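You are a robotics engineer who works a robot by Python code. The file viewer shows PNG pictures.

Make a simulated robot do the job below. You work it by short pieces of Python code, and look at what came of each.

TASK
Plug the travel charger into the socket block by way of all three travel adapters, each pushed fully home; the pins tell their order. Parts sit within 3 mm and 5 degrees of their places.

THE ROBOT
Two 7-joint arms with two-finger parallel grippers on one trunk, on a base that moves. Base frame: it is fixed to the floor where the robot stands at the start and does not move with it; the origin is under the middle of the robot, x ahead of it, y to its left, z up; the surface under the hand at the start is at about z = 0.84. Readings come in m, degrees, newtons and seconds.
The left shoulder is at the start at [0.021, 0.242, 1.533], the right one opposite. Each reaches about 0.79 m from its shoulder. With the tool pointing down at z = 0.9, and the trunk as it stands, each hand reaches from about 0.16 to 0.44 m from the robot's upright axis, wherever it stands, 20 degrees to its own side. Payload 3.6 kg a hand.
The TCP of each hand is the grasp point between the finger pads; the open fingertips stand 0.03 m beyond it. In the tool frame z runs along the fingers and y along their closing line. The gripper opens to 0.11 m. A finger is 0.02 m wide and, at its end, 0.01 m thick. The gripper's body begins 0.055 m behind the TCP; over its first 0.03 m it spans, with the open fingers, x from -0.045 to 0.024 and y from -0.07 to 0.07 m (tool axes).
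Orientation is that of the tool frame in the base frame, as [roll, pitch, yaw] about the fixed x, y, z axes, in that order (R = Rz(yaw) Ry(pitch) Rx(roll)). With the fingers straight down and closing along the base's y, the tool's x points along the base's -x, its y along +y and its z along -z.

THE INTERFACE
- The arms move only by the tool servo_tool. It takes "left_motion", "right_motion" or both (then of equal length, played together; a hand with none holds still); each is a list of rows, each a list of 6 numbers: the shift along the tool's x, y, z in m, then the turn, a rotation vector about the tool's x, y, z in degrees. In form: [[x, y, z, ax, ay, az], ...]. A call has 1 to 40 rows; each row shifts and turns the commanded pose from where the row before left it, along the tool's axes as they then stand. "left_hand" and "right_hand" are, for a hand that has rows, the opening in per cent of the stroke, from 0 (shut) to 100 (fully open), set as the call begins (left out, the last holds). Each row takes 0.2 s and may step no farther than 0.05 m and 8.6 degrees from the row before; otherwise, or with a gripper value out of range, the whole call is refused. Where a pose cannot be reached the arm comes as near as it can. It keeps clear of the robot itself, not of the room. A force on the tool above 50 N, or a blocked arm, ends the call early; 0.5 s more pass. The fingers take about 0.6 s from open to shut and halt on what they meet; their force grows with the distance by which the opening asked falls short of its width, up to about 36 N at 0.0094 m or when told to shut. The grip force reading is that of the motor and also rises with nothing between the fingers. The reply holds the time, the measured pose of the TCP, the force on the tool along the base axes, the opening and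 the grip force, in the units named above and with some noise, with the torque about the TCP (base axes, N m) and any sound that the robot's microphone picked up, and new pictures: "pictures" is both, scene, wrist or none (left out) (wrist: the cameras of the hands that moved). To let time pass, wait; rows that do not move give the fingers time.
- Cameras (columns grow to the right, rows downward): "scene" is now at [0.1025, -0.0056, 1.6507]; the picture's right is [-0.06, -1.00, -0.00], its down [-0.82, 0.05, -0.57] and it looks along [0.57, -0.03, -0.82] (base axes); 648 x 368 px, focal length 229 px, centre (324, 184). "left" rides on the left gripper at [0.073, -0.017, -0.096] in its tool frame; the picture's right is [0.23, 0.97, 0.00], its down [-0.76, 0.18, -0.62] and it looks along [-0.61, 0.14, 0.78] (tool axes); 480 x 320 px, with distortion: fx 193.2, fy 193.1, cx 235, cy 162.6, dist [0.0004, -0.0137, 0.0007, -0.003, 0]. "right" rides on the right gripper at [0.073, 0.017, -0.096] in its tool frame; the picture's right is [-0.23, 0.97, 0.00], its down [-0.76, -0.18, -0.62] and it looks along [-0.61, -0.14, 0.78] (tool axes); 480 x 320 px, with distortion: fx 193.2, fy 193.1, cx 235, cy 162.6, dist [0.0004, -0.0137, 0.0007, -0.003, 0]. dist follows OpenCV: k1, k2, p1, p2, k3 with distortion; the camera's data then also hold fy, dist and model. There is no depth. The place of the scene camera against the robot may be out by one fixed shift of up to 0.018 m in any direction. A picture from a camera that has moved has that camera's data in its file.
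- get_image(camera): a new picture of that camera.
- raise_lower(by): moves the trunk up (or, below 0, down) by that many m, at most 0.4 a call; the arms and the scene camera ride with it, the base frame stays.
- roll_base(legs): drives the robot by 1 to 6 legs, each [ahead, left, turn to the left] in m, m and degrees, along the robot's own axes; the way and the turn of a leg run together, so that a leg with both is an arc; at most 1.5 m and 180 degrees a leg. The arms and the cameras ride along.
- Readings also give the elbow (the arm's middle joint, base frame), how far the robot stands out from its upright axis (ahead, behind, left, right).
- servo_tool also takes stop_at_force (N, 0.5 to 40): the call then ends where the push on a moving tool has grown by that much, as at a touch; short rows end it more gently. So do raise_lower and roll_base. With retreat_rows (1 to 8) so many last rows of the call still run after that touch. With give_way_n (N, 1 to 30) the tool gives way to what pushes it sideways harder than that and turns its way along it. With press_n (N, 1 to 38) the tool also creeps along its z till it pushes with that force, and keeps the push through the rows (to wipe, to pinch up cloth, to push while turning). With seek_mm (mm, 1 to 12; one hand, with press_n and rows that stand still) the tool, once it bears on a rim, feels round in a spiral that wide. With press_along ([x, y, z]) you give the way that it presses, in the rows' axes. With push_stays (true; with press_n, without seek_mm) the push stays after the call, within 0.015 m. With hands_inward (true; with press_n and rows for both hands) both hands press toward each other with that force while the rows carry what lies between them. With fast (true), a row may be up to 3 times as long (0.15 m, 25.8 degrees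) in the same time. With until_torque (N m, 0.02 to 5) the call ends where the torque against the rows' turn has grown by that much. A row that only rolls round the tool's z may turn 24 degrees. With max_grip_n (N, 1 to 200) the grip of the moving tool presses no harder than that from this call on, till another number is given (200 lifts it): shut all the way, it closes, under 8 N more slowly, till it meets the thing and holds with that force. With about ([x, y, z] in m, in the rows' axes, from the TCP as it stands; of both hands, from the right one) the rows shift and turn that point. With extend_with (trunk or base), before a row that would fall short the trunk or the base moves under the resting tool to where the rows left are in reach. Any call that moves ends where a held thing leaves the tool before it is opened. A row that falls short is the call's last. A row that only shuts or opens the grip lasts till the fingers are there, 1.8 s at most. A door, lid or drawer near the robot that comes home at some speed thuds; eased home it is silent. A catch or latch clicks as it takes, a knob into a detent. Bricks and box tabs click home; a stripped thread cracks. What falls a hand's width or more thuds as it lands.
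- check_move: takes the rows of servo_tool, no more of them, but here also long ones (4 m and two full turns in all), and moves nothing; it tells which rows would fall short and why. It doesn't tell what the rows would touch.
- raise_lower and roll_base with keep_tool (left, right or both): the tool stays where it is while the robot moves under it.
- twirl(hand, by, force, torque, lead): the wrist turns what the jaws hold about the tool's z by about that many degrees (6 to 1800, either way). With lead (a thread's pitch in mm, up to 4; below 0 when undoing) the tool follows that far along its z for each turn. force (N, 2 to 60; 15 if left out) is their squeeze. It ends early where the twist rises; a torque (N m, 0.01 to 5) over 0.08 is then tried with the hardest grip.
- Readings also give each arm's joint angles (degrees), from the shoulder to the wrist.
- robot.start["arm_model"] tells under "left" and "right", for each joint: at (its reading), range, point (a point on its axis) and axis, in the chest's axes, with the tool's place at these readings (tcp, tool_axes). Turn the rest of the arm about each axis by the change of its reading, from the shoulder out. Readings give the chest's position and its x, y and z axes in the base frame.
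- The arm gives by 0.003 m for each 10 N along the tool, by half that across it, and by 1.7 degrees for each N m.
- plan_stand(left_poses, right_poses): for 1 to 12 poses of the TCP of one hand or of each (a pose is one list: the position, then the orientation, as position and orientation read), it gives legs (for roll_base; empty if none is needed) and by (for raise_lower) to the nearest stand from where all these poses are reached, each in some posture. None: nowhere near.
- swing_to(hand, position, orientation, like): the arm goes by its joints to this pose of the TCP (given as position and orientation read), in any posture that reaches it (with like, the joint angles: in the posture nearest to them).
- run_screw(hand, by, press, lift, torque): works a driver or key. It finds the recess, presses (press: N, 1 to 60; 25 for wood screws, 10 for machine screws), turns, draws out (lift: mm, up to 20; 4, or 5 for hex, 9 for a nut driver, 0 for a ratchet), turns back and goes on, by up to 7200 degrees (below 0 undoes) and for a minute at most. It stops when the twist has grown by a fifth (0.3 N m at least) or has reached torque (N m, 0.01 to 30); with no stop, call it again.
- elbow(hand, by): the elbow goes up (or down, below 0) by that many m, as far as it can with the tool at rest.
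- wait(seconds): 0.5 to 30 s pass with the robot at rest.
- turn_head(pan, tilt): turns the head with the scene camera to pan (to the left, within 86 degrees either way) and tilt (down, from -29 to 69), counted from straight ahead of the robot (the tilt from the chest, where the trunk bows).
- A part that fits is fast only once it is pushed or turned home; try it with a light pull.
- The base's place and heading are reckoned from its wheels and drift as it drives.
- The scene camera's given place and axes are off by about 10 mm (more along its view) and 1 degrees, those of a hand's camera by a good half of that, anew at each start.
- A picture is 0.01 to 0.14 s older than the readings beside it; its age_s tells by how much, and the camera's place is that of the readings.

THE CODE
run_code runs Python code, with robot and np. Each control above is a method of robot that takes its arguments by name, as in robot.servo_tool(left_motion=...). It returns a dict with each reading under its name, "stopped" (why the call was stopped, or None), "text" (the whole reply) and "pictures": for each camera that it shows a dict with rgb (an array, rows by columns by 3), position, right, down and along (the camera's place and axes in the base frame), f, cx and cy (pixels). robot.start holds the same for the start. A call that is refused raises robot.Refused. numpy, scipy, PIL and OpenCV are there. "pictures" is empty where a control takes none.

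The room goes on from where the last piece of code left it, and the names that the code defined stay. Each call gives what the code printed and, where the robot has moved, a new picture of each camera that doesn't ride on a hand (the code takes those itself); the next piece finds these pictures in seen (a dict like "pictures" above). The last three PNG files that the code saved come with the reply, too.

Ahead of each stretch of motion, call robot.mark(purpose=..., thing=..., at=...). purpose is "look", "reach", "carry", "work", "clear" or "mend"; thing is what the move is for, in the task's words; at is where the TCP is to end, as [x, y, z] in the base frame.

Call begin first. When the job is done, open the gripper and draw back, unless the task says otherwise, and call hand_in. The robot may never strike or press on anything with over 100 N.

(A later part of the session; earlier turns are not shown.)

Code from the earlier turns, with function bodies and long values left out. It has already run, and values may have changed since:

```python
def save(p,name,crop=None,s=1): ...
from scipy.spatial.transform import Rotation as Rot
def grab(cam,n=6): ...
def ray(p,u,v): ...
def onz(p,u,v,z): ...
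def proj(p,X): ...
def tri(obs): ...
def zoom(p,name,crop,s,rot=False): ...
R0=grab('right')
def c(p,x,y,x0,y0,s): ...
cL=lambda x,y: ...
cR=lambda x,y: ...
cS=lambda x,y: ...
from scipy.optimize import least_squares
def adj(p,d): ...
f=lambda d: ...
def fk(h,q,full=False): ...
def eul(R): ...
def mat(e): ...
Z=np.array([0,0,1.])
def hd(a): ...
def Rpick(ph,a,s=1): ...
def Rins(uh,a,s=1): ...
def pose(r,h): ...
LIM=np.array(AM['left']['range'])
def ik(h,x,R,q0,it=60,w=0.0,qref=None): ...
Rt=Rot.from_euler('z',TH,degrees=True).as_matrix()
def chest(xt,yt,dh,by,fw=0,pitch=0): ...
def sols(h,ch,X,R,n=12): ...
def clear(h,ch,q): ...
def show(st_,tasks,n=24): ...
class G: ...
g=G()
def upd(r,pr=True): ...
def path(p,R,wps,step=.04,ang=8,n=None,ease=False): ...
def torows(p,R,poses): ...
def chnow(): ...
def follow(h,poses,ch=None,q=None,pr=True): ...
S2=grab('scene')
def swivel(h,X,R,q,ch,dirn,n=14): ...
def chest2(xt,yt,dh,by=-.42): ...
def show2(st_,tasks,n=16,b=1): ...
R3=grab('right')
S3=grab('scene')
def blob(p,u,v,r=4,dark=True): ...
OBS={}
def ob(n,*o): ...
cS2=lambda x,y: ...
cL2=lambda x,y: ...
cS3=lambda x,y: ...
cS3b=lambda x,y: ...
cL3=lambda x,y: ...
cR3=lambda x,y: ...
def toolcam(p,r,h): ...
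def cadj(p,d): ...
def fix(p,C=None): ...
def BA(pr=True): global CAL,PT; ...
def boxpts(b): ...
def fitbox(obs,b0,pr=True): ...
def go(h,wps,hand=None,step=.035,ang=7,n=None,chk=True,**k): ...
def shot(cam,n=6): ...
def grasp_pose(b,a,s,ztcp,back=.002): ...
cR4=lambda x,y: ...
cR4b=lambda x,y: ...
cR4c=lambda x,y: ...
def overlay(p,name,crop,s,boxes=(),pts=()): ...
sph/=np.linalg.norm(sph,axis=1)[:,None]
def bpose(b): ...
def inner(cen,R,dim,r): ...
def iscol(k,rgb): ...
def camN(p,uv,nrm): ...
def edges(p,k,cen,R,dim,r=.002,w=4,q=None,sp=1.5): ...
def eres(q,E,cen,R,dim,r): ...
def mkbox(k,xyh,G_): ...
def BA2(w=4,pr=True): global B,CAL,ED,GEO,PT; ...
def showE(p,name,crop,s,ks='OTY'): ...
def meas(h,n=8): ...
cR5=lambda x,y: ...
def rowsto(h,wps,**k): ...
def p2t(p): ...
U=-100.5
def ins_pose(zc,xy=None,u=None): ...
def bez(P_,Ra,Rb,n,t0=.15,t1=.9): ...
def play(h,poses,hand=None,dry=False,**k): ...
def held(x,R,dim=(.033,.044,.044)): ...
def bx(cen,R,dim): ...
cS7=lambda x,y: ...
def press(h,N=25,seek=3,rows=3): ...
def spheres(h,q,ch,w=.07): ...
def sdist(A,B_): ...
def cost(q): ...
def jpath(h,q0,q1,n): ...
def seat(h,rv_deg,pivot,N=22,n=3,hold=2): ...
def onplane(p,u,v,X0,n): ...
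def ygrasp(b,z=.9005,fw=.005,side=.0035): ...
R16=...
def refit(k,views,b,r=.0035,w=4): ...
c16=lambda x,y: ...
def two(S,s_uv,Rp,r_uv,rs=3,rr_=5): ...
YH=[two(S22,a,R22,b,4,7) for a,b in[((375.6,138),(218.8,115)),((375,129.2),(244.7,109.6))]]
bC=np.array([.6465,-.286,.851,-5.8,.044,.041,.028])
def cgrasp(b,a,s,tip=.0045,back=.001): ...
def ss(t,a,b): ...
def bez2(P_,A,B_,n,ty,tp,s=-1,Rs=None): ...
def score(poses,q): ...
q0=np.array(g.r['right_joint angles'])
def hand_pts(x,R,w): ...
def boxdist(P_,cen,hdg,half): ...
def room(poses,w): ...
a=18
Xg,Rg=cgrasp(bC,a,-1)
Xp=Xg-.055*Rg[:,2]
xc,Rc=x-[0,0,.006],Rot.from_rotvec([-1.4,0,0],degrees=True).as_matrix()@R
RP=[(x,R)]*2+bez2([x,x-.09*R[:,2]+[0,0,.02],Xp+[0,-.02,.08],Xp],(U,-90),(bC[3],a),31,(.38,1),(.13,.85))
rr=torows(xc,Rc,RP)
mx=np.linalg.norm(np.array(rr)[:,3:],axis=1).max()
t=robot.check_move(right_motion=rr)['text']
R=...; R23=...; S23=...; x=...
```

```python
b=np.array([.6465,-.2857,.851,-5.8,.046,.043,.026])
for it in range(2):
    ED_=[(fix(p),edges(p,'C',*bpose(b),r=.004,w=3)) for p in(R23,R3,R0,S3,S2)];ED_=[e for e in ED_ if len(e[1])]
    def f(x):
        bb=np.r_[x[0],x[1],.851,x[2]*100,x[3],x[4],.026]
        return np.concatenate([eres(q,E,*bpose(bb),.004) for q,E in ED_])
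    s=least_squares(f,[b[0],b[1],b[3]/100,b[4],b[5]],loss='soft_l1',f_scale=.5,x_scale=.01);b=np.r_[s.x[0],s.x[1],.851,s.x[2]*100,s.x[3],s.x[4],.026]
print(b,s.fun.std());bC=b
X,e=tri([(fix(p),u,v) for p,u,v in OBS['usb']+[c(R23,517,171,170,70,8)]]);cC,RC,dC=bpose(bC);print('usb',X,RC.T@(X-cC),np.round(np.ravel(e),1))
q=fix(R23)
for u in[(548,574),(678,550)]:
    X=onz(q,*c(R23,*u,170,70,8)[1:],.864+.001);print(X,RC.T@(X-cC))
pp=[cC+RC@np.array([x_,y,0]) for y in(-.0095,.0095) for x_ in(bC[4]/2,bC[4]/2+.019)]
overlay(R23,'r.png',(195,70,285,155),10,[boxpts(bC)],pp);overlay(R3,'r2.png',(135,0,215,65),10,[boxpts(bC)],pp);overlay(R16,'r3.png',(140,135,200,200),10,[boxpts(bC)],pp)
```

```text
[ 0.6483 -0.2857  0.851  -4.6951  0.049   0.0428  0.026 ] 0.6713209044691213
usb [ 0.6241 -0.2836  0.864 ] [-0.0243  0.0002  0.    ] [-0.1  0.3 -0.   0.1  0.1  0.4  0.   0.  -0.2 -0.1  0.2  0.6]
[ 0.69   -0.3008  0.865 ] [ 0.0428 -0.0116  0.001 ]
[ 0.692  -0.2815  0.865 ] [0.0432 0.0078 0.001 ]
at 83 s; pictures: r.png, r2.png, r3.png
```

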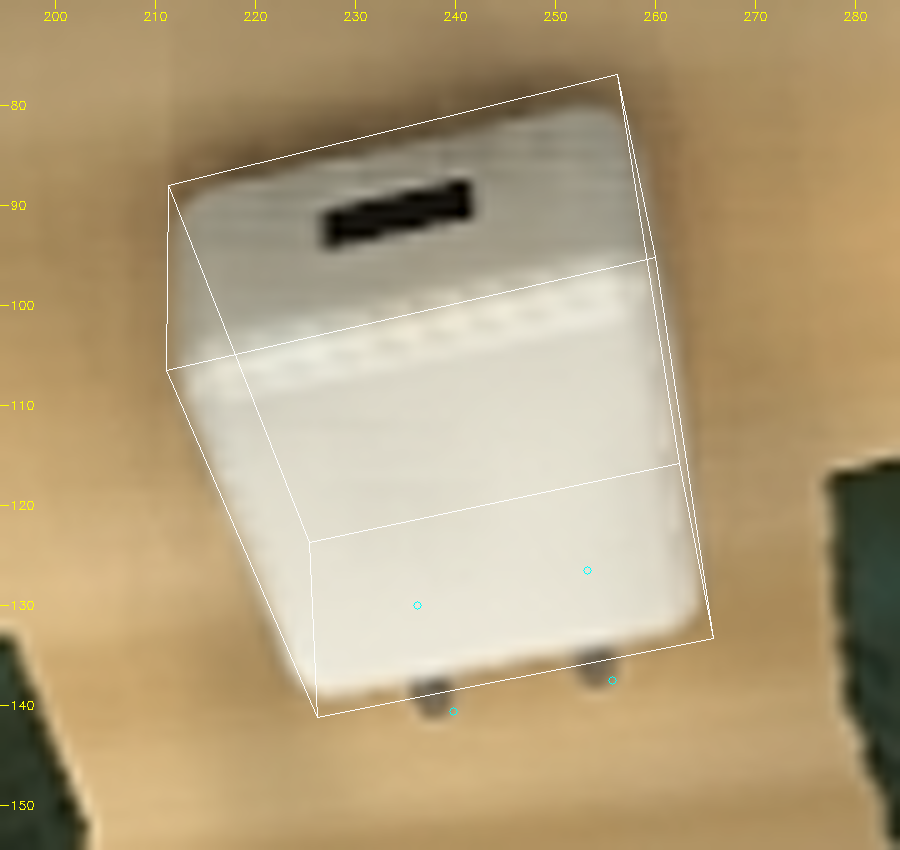

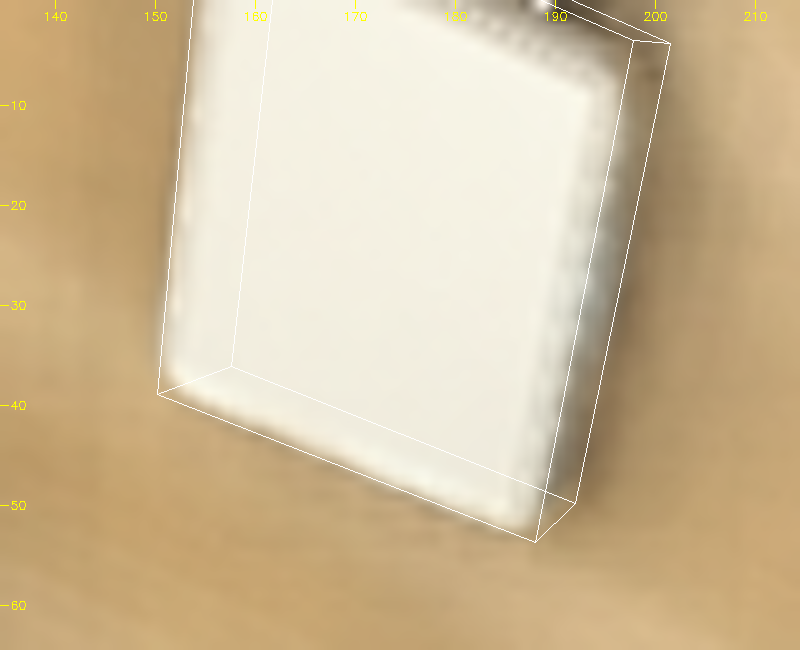

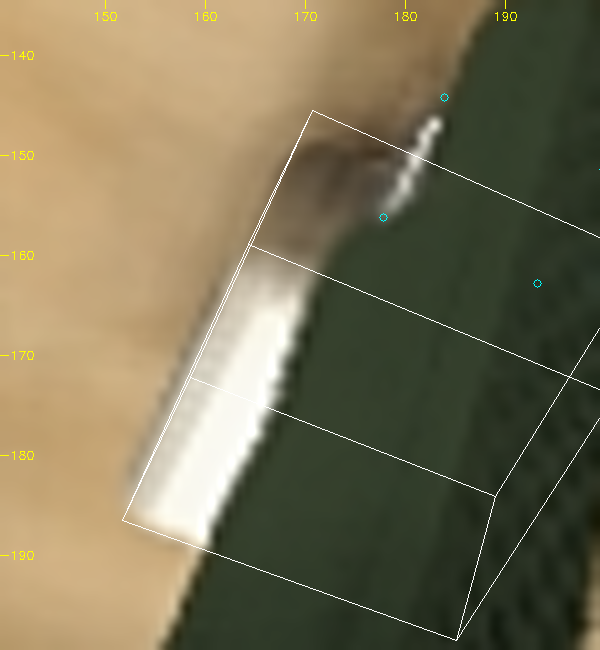

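```python
bC=np.array([.6476,-.2863,.851,-6.4,.047,.042,.026])
Xg,Rg=cgrasp(bC,18,-1,tip=.004,back=0.0);print(Xg)
go('right',[(Xg-.012*Rg[:,2],Rg),(Xg,Rg)],step=.018)
R24=shot('right');x24,Rr24=p2t(R24);print(x24-Xg,eul(Rr24))
if not g.r['stopped'] and np.linalg.norm(x24-Xg)<.004 and abs(g.r['right_ft_force'][2])<3:
    upd(robot.servo_tool(right_motion=[[0]*6],right_hand=0),'right')
    R25=shot('right');x25,Rr25=p2t(R25);print(x25-Xg,eul(Rr25))
    overlay(R25,'r2.png',(180,95,300,205),9,[boxpts(bC)])
overlay(R24,'r.png',(180,95,300,205),9,[boxpts(bC)])
```

```text
[ 0.6403 -0.2855  0.8866]
t 83.7 stopped: None
right [0.6413, -0.2848, 0.8865] [-179.9, 18.0, 173.8] F [0.3, 1.0, -0.9] T [-0.01, 0.0, 0.0] w 0.0619 0.0 q [94.3, 55.7, -88.6, 122.3, -144.4, 98.7, -137.9] el [0.4351, -0.5272, 1.0819]
[ 0.0013 -0.0015  0.0002] [-179.9455   18.0995  173.7828]
t 84.7 stopped: None
right [0.6401, -0.2849, 0.8876] [-179.9, 18.0, 173.8] F [0.7, 0.9, 0.2] T [0.02, 0.05, -0.01] w 0.043 35.9 q [94.3, 55.7, -88.6, 122.4, -144.3, 98.8, -137.8] el [0.4351, -0.5272, 1.0819]
[ 0.0007 -0.001   0.0004] [-179.9544   18.0248  173.7681]
at 85 s; pictures: scene, r2.png, r.png
```

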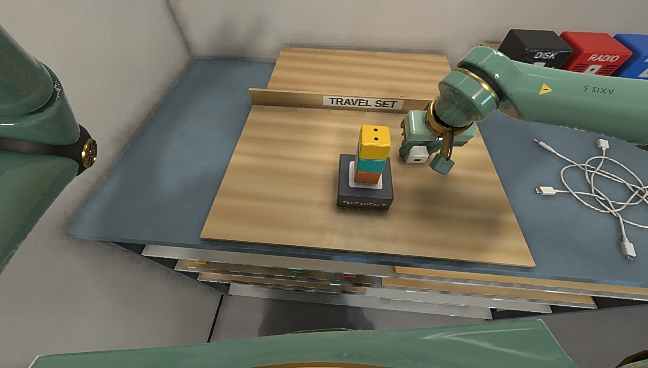

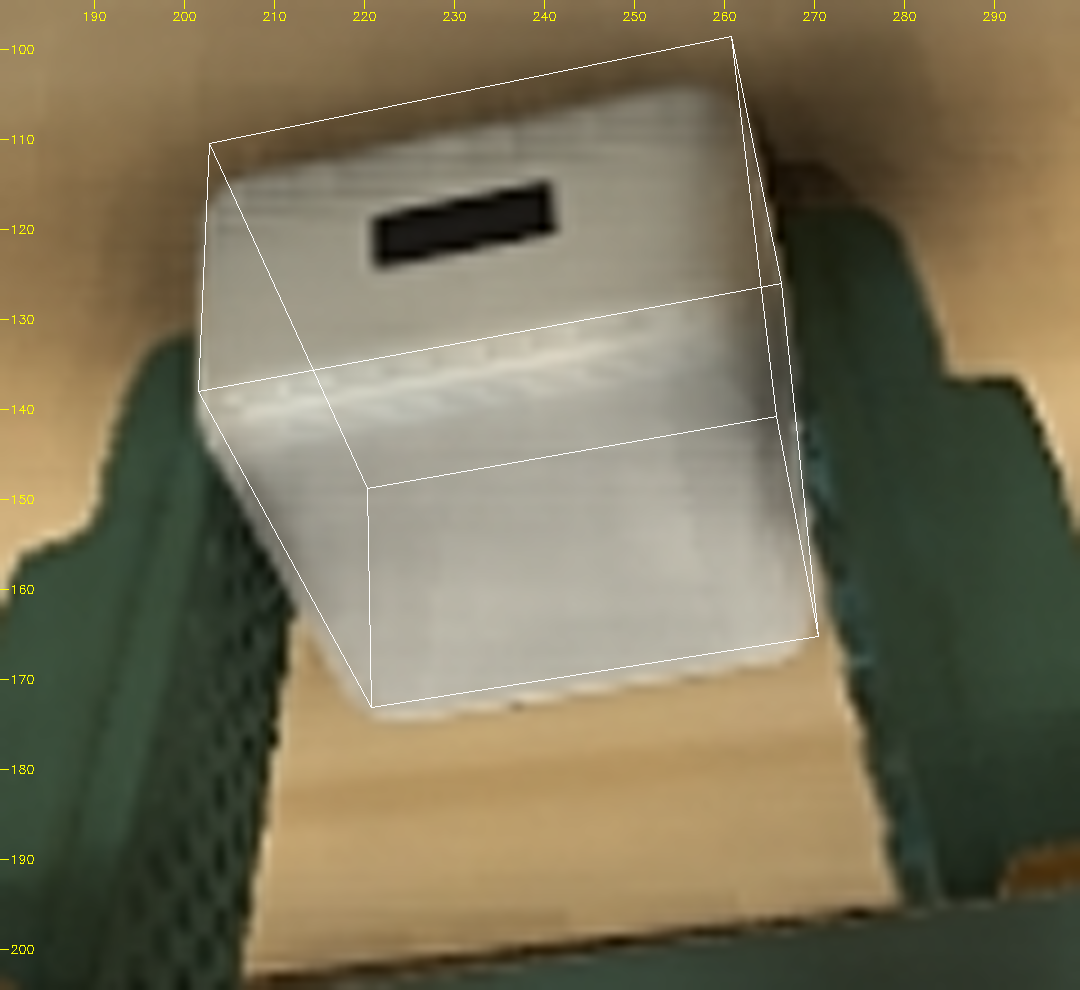

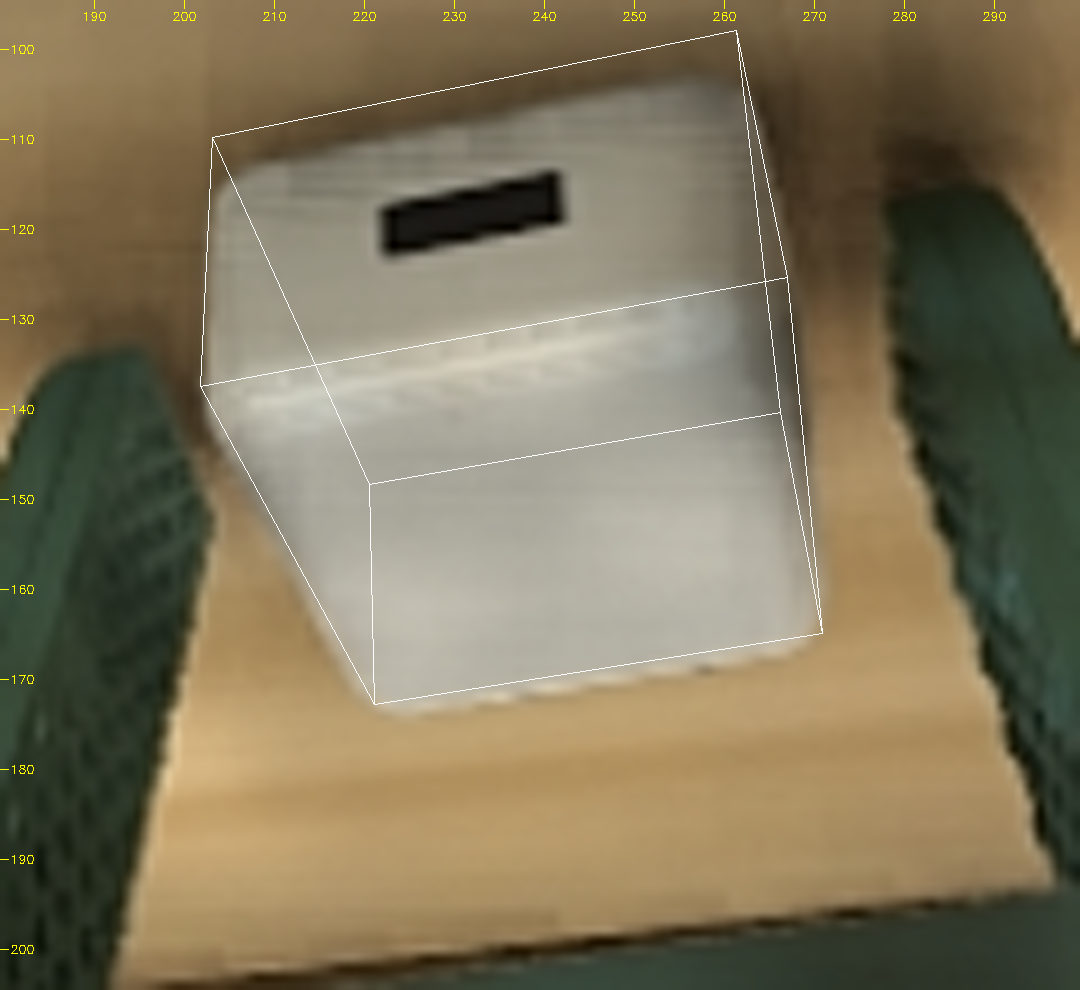

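```python
cC=np.array([.6487,-.2864,.865]);ct=Rr25.T@(cC-x25);print(ct);ct[1]=0
HOLD=dict(c=ct,a=18.0,s=-1)
SC=np.array([.5722,-.1541]);Z3=1.0015+.024
Xi,Ri=ins_pose(Z3+.019+.013);print(Xi)
x,R=meas('right',1)
CP=bez2([x,x+[0,-.005,.19],Xi+[0.01,-.06,.06],Xi],(-6.25,18),(U,-72),25,(.2,.92),(.13,.85))
def held_pts(p,R):
    cen,Rb,_=held(p,R);return cen+np.array([[a,b,c_] for a in(-.024,0,.024) for b in(-.022,0,.022) for c_ in(-.014,.014)]+[[.043,.0095,0],[.043,-.0095,0]])@Rb.T
print(room(CP,.044)[0]);print(np.round([boxdist(held_pts(p,R_),[.573,-.155,.95],-10.5,[.022,.023,.052]) for p,R_ in CP],3))
sc=score(CP+[ins_pose(Z3)],np.array(g.r['right_joint angles']));print(sc)
rr=np.array(torows(x,R,CP));mx=np.linalg.norm(rr[:,3:],axis=1).max();print(mx)
if sc[1][0]>.11 and room(CP,.044)[0].min()>.015 and mx<8.55:
    robot.mark(purpose='carry',thing='travel charger',at=list(ins_pose(Z3)[0]))
    play('right',CP)
    R26=shot('right');S26=shot('scene');x26,Rr26=p2t(R26);print(x26-Xi,Rot.from_matrix(Rr26@Ri.T).as_rotvec(degrees=True))
    cen,Rb,dim=held(x26,Rr26,(.048,.044,.028))
    pins=[cen+Rb@np.array([.043,y,0]) for y in(-.0095,.0095)]
    overlay(S26,'s.png',(335,55,435,165),9,[bx(cen,Rb,dim)],[y[0] for y in YH]+pins)
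    overlay(R26,'r.png',(170,85,310,210),8,[bx(cen,Rb,dim)],[y[0] for y in YH]+pins)
```

```text
[-0.0005  0.0009  0.0233]
[ 0.5682 -0.1757  1.0652]
[0.024 0.024 0.025 0.026 0.031 0.038 0.045 0.058 0.074 0.074 0.071 0.067 0.065 0.066 0.069 0.071 0.07  0.069 0.068 0.066 0.063 0.058 0.053 0.049 0.044]
[0.09  0.089 0.089 0.089 0.087 0.084 0.081 0.078 0.073 0.068 0.063 0.058 0.057 0.062 0.063 0.058 0.054 0.05  0.042 0.035 0.031 0.027 0.021 0.017 0.013]
(array([ 56.2772,  66.8818, -40.8767, 131.1479, -73.0382,  48.1553, -52.3898]), array([ 0.177, 12.794]), array([ 0.44, -0.49,  1.02]))
8.634523212879499
at 85 s; pictures: none, as the robot has not moved
```

```python
CP=bez2([x,x+[0,-.005,.19],Xi+[0.01,-.06,.06],Xi],(-6.25,18),(U,-72),26,(.2,.92),(.13,.85))
robot.mark(purpose='carry',thing='travel charger',at=list(ins_pose(Z3)[0]))
play('right',CP)
R26=shot('right');S26=shot('scene');x26,Rr26=p2t(R26);print(x26-Xi,Rot.from_matrix(Rr26@Ri.T).as_rotvec(degrees=True))
cen,Rb,dim=held(x26,Rr26,(.048,.044,.028))
pins=[cen+Rb@np.array([.043,y,0]) for y in(-.0095,.0095)]
overlay(S26,'s.png',(335,55,435,165),9,[bx(cen,Rb,dim)],[y[0] for y in YH]+pins)
overlay(R26,'r.png',(170,85,310,210),8,[bx(cen,Rb,dim)],[y[0] for y in YH]+pins)
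```

```text
t 90.2 stopped: None
right [0.5677, -0.175, 1.0656] [-179.0, -71.8, 78.6] F [-0.4, 0.6, 0.3] T [-0.01, 0.04, 0.02] w 0.043 35.9 q [58.7, 64.4, -36.0, 131.3, -76.5, 53.5, -46.0] el [0.3585, -0.5546, 1.024]
[-0.0005  0.0014  0.0003] [-0.2079  0.2718 -0.1371]
at 90 s; pictures: scene, s.png, r.png
```

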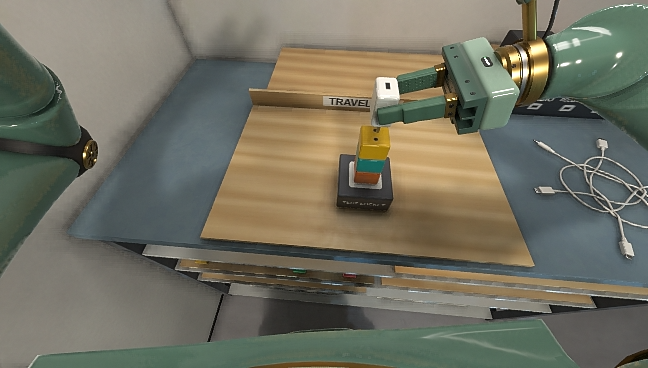

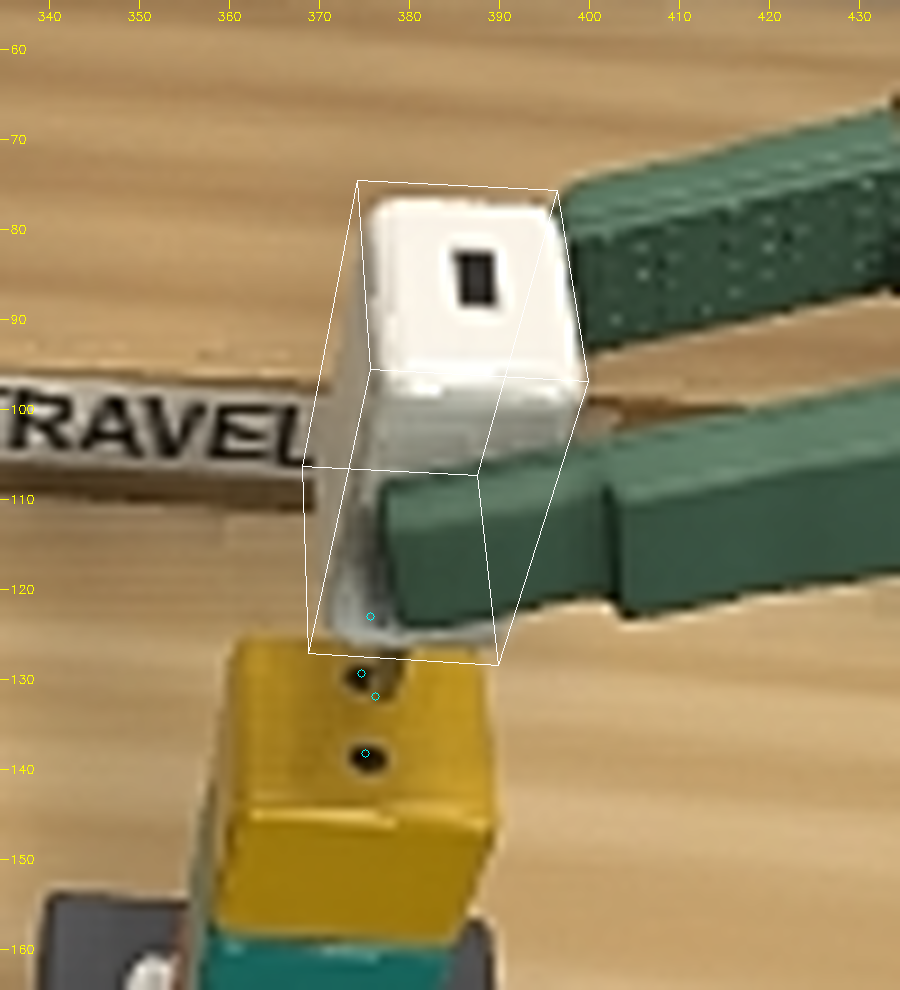

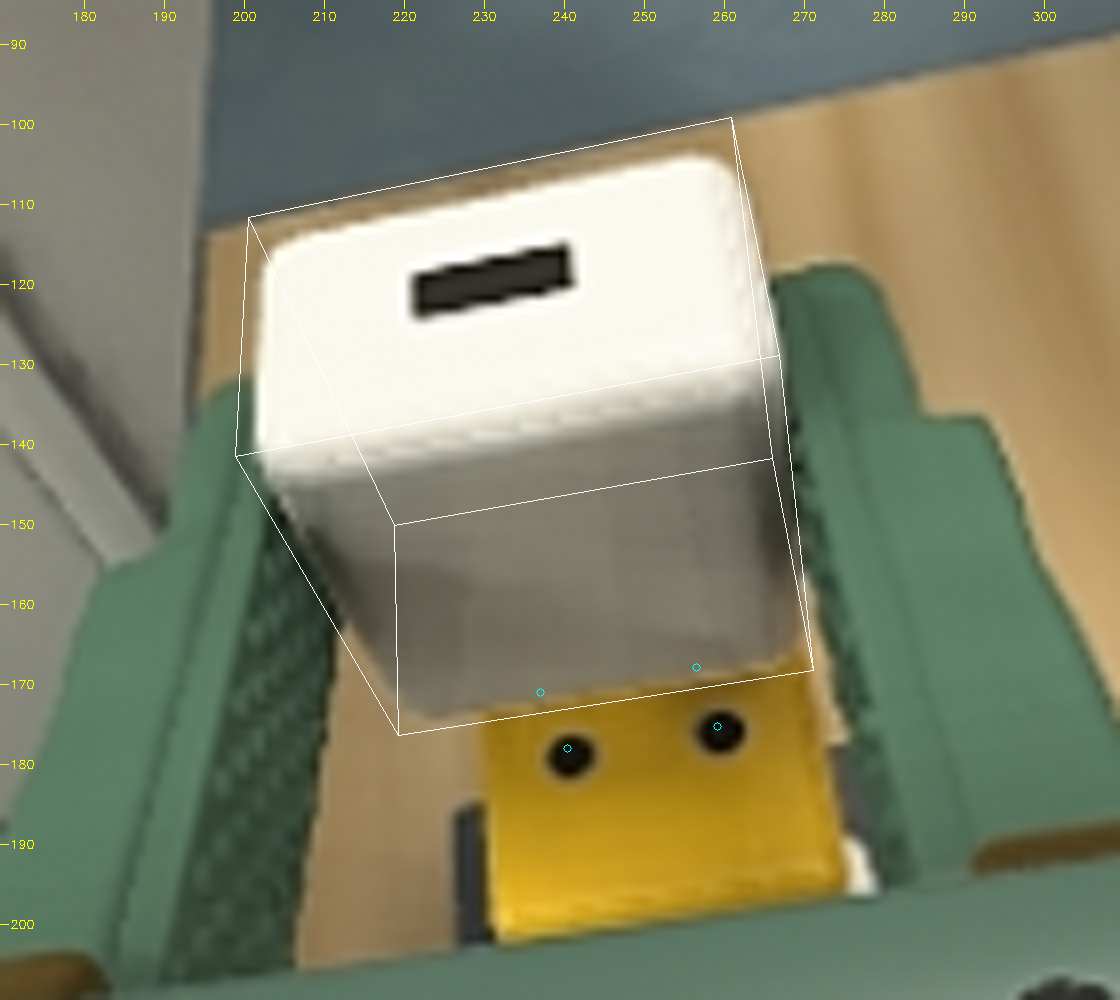

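```python
S26=shot('scene',10)
cs=lambda x,y:c(S26,x,y,335,55,9)[1:];cr=lambda x,y:c(R26,x,y,170,85,8)[1:]
Xu,e=tri([(fix(S26),*cs(475,278)),(fix(R26),*cr(492,281))]);print('usb',Xu,Rb.T@(Xu-cen),e)
H1=two(S26,cs(368,758),R26,cr(570,757),4,6);print(H1)
H2=tri([(fix(S23),*blob(*c(S23,455,224,325,105,9),4)[1:]),(fix(R26),*blob(R26,*cr(720,732),6)[1:])]);print(H2)
H1b=tri([(fix(S23),*blob(*c(S23,459,304,325,105,9),4)[1:]),(fix(R26),*blob(R26,*cr(570,757),6)[1:])]);print(H1b)
print(np.degrees(np.arctan2(*(H2[0]-H1[0])[1::-1]))-90)
overlay(S26,'s.png',(360,112,400,146),24,[],pins)
X=onplane(fix(S26),*cs(383,688),pins[0],hd(U+90));print(X,pins[0],Rb.T@(X-cen))
```

```text
usb [ 0.5716 -0.1534  1.0819] [-0.0241 -0.0001  0.0008] [array([-0.2, -0.3]), array([-0.2,  0.6])]
(array([ 0.5628, -0.1529,  1.0004]), array([-0. , -0. , -0. ,  0.1]))
(array([ 0.5816, -0.1563,  1.0007]), [array([-0.1, -0.1]), array([-0.1,  0.2])])
(array([ 0.5628, -0.1528,  1.0004]), [array([0., 0.]), array([-0.,  0.])])
-100.32360774946866
[ 0.562  -0.152   1.0166] [ 0.5622 -0.1512  1.0148] [ 0.0412 -0.0095  0.0009]
at 90 s; pictures: s.png
```

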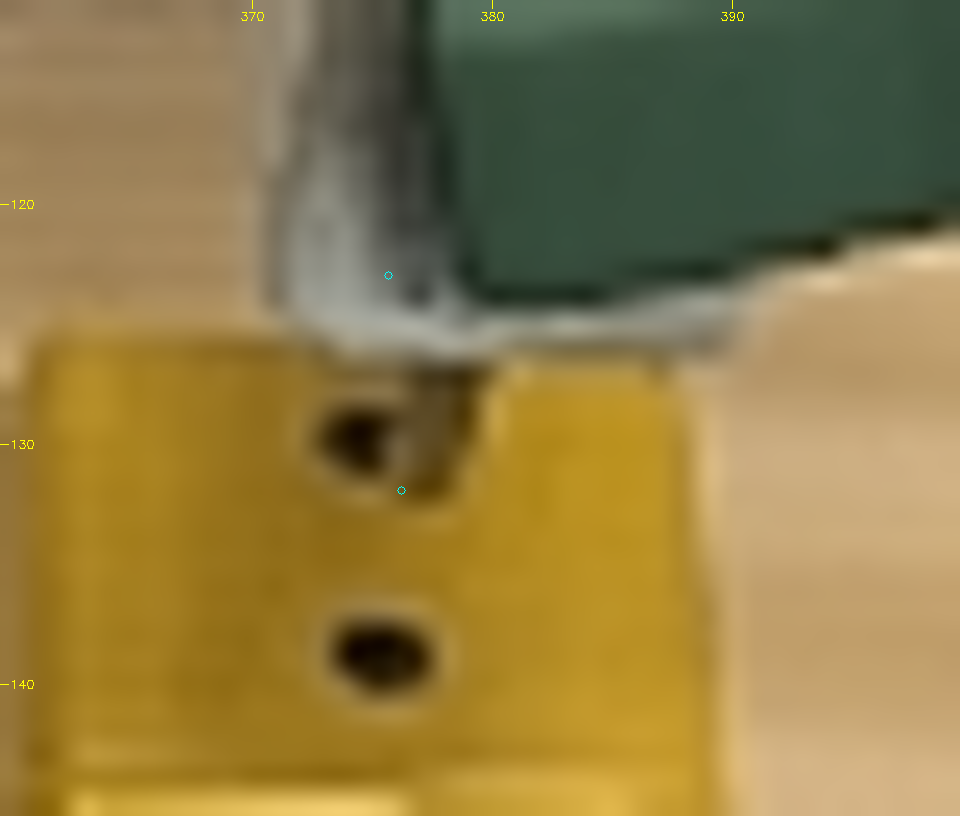

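```python
SC=np.array([.5723,-.1538]);Z3=1.023
Xi,Ri=ins_pose(Z3+.019+.003)
go('right',[(Xi,Ri)],step=.006)
x,R=meas('right',1);print(x-Xi,Rot.from_matrix(R@Ri.T).as_rotvec(degrees=True))
robot.mark(purpose='work',thing='travel charger into the yellow adapter',at=list(ins_pose(Z3)[0]))
go('right',[ins_pose(Z3+.0175),ins_pose(Z3+.003)],step=.003,stop_at_force=5)
R27=shot('right');S27=shot('scene');x27,Rr27=p2t(R27);cen,Rb,dim=held(x27,Rr27);print(cen,cen[2]-Z3,Rot.from_matrix(Rr27@Ri.T).as_rotvec(degrees=True));print(g.r['text'][-300:])
zoom(S27,'s.png',(345,70,425,165),10);zoom(R27,'r.png',(170,85,310,210),8)
```

```text
t 91.1 stopped: None
right [0.5689, -0.1747, 1.0522] [179.3, -72.4, 80.1] F [0.6, 0.2, -0.2] T [-0.02, 0.01, 0.03] w 0.043 35.8 q [55.6, 64.8, -36.0, 131.2, -75.9, 51.7, -49.0] el [0.3508, -0.5588, 1.02]
[ 0.0011  0.0002 -0.0019] [ 0.2849 -0.2448 -0.0081]
t 92.5 stopped: stopped in row 4 (right hand): the force on the tool changed by as much as was asked; the commanded pose now lies on the row's line, as far along as the tool got
right [0.5683, -0.1737, 1.0437] [-179.8, -71.7, 79.2] F [2.5, 1.8, -5.3] T [-0.08, -0.03, -0.02] w 0.043 35.6 q [54.8, 64.9, -36.6, 131.4, -76.5, 51.4, -49.2] el [0.3502, -0.5564, 1.0171]
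[ 0.5726 -0.1541  1.0368] 0.013821673056014339 [-0.2642  0.2069 -0.1386]
, -0.0359, 1.1157]
chest axes: [[0.9751, -0.0346, -0.2189], [0.0355, 0.9994, 0.0], [0.2188, -0.0078, 0.9757]]
head pan, tilt: [-3.3, 55.3]
stopped in row 4 (right hand): the force on the tool changed by as much as was asked; the commanded pose now lies on the row's line, as far along as the tool got
at 93 s; pictures: scene, s.png, r.png
```

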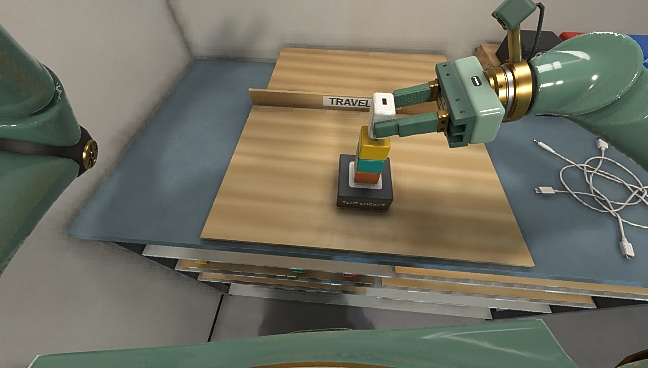

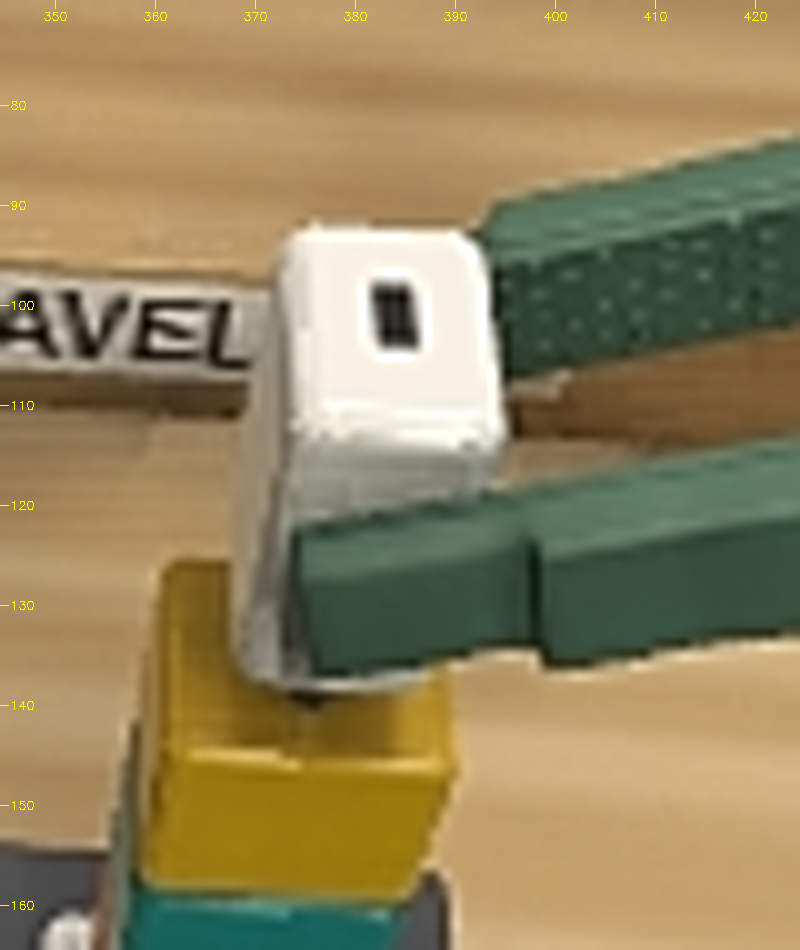

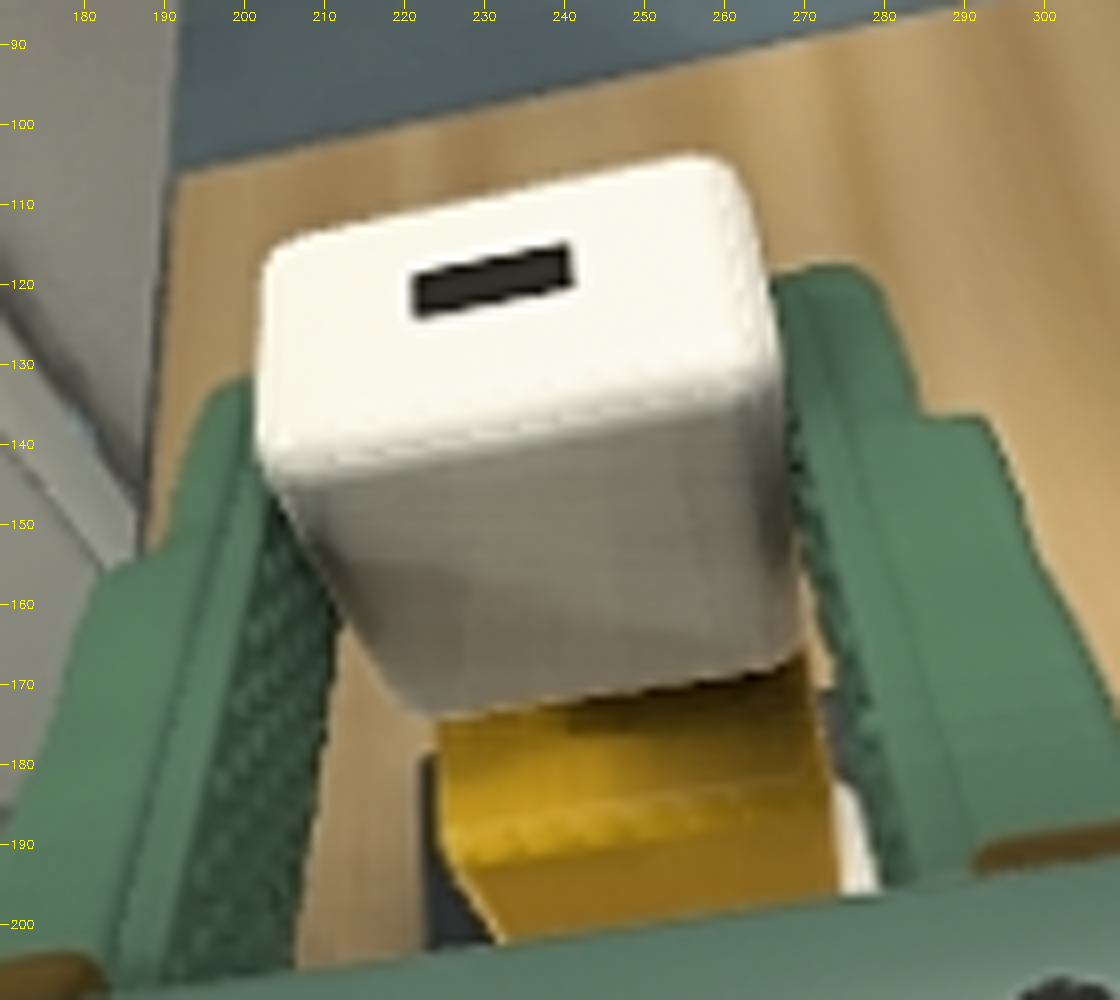

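```python
seat('right',[-1.2,0,0],cen-[0,0,.03],24,3,7)
R28=shot('right');S28=shot('scene');x28,Rr28=p2t(R28);cen,Rb,dim=held(x28,Rr28);print(cen,cen[2]-Z3,Rot.from_matrix(Rr28@Ri.T).as_rotvec(degrees=True))
zoom(S28,'s.png',(335,85,425,195),9);zoom(R28,'r.png',(170,85,310,210),8)
```

```text
t 94.7 stopped: None
right [0.5679, -0.1743, 1.0312] [178.7, -72.2, 80.5] F [3.0, 1.7, 26.4] T [0.57, 0.02, 0.03] w 0.043 36.6 q [52.3, 65.1, -36.7, 131.1, -76.1, 49.9, -51.8] el [0.3457, -0.5557, 1.0133]
["right joints allow a turn about the tool's z of: [230.0, -120.0]", 'heard: snap']
[ 0.5715 -0.1544  1.0239] 0.00094991668603428 [ 0.0623 -0.5121 -0.1888]
at 95 s; pictures: scene, s.png, r.png
```

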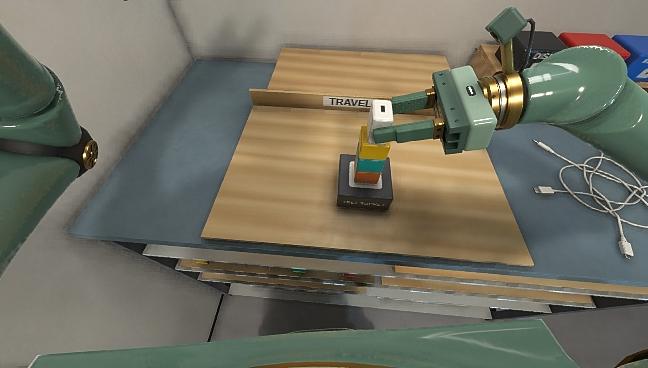

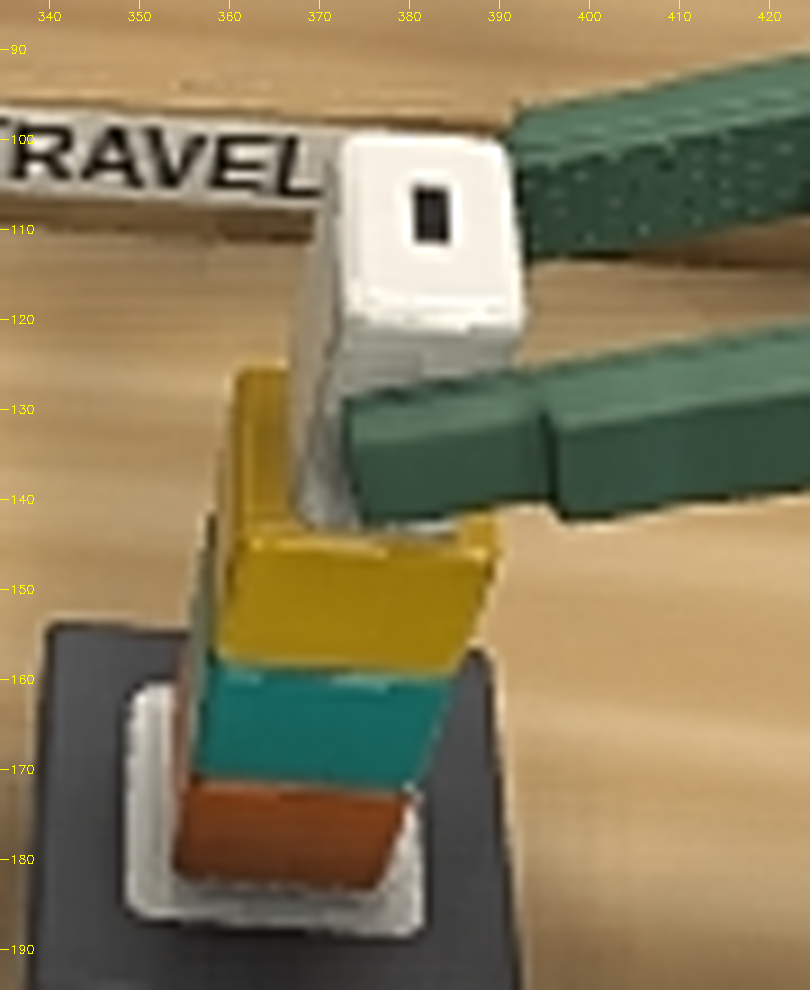

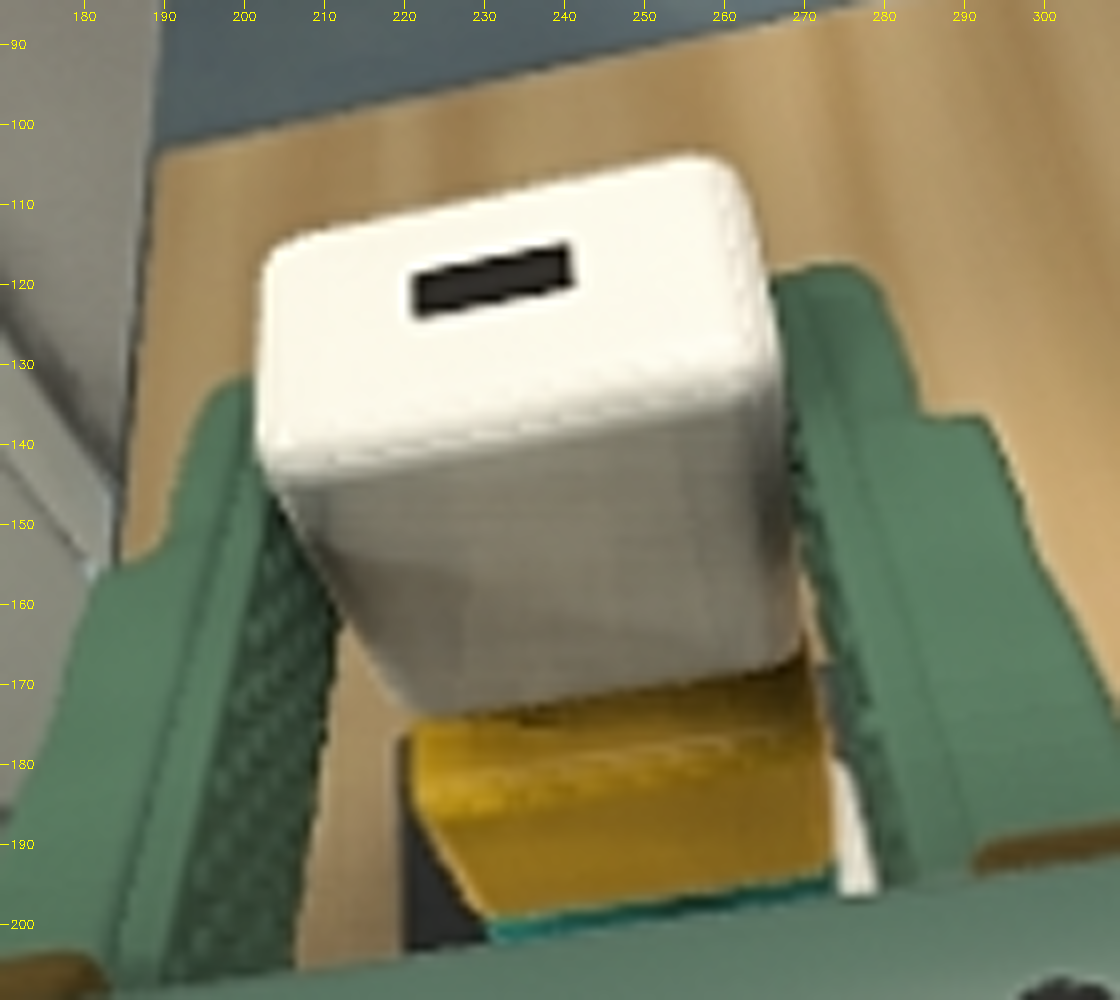

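```python
x,R=meas('right',1)
xe=x+.13*hd(U)+[0,0,.005]
RP=[(x,R)]*2+bez([x,xe],R,R,8)
print(score(RP,np.array(g.r['right_joint angles'])))
xc,Rc=x-[0,0,.006],Rot.from_rotvec([-1.2,0,0],degrees=True).as_matrix()@R
rr=torows(xc,Rc,RP);t=robot.check_move(right_motion=rr)['text'];print(t)
if 'every row' in t and score(RP,np.array(g.r['right_joint angles']))[1][0]>.11:
    robot.mark(purpose='clear',thing='travel charger',at=list(xe))
    upd(robot.servo_tool(right_motion=rr,right_hand=80))
    R29=shot('right',10);S29=shot('scene',10)
    zoom(S29,'s.png',(325,88,425,215),8);zoom(R29,'r.png',(190,60,300,200),8)
```

```text
(array([  27.1433,   99.1661,  -23.9641,  123.313 ,  -25.8467,   57.8791, -107.375 ]), array([ 0.168, 12.81 ]), array([ 0.35, -0.53,  1.16]))
every row is in reach
t 97.3 stopped: None
left [0.6528, 0.0442, 1.2771] [-89.5, 77.0, -117.9] F [-0.1, 1.1, 0.1] T [0.0, -0.02, -0.08] w 0.077 0.0 q [82.6, 17.3, -24.3, 134.2, 67.5, -115.1, 86.7] el [0.5551, 0.277, 1.0343]
right [0.5452, -0.3033, 1.0358] [-180.0, -71.8, 79.6] F [0.6, -0.9, -0.4] T [0.04, 0.02, -0.01] w 0.0877 0.0 q [28.2, 97.8, -23.7, 123.1, -28.4, 58.5, -104.6] el [0.2496, -0.5908, 1.1474]
at 97 s; pictures: scene, s.png, r.png
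```

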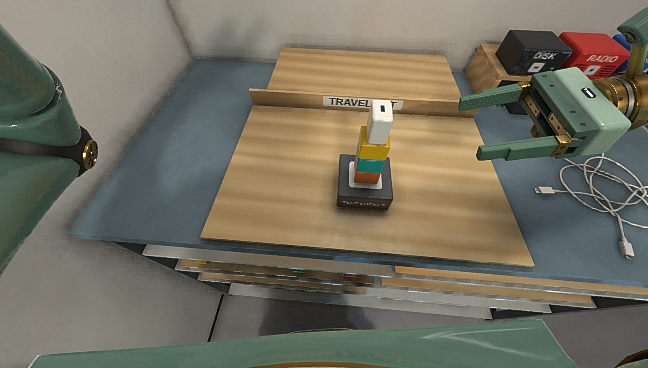

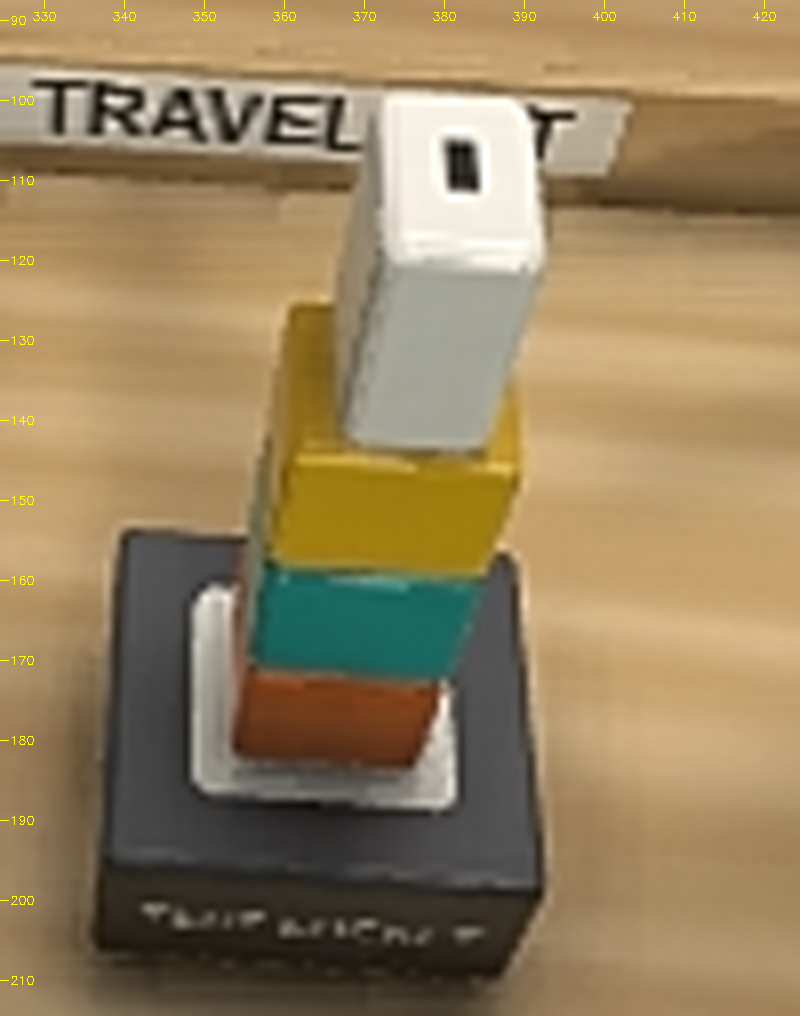

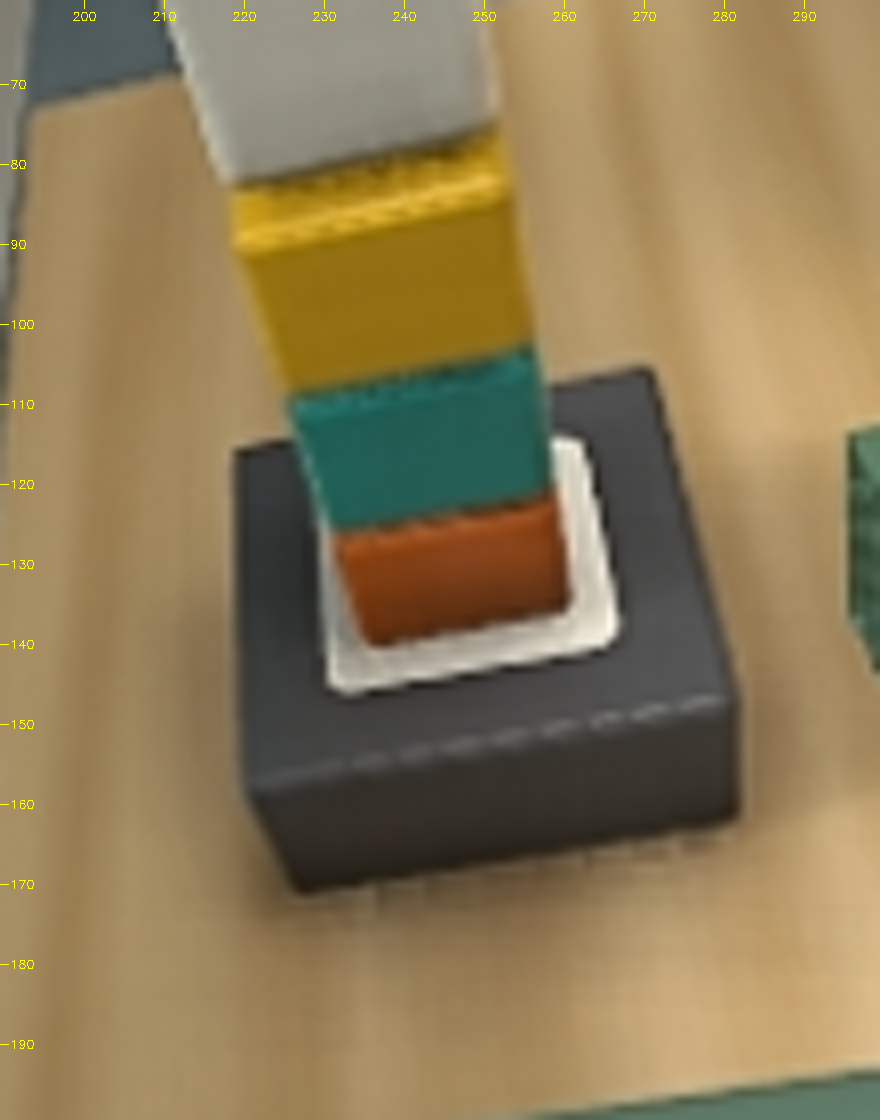

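```python
zoom(R29,'r0.png',(190,10,280,100),8)
Rs=np.stack([-Z,np.cross(hd(U),-Z),hd(U)],1)
bs=[bx(np.array([.5722,-.1546,.8985+.034*(i+.5)]),Rs,np.array([.034,.044,.044])) for i in range(3)]+[bx(np.array([.5722,-.1546,1.0005+.0235]),Rs,np.array([.047,.044,.027]))]
overlay(S29,'s.png',(335,88,415,200),9,bs);overlay(R29,'r.png',(190,15,290,155),7,bs)
uv=proj(fix(R29),np.array([.5722,-.1546,1.0475]))[0]
print(two(S29,c(S29,462,165,325,88,8)[1:],R29,uv,5,8))
```

```text
(array([ 0.5699, -0.1538,  1.0504]), array([-0.1, -0.6, -0.3,  0.8]))
at 97 s; pictures: r0.png, s.png, r.png
```

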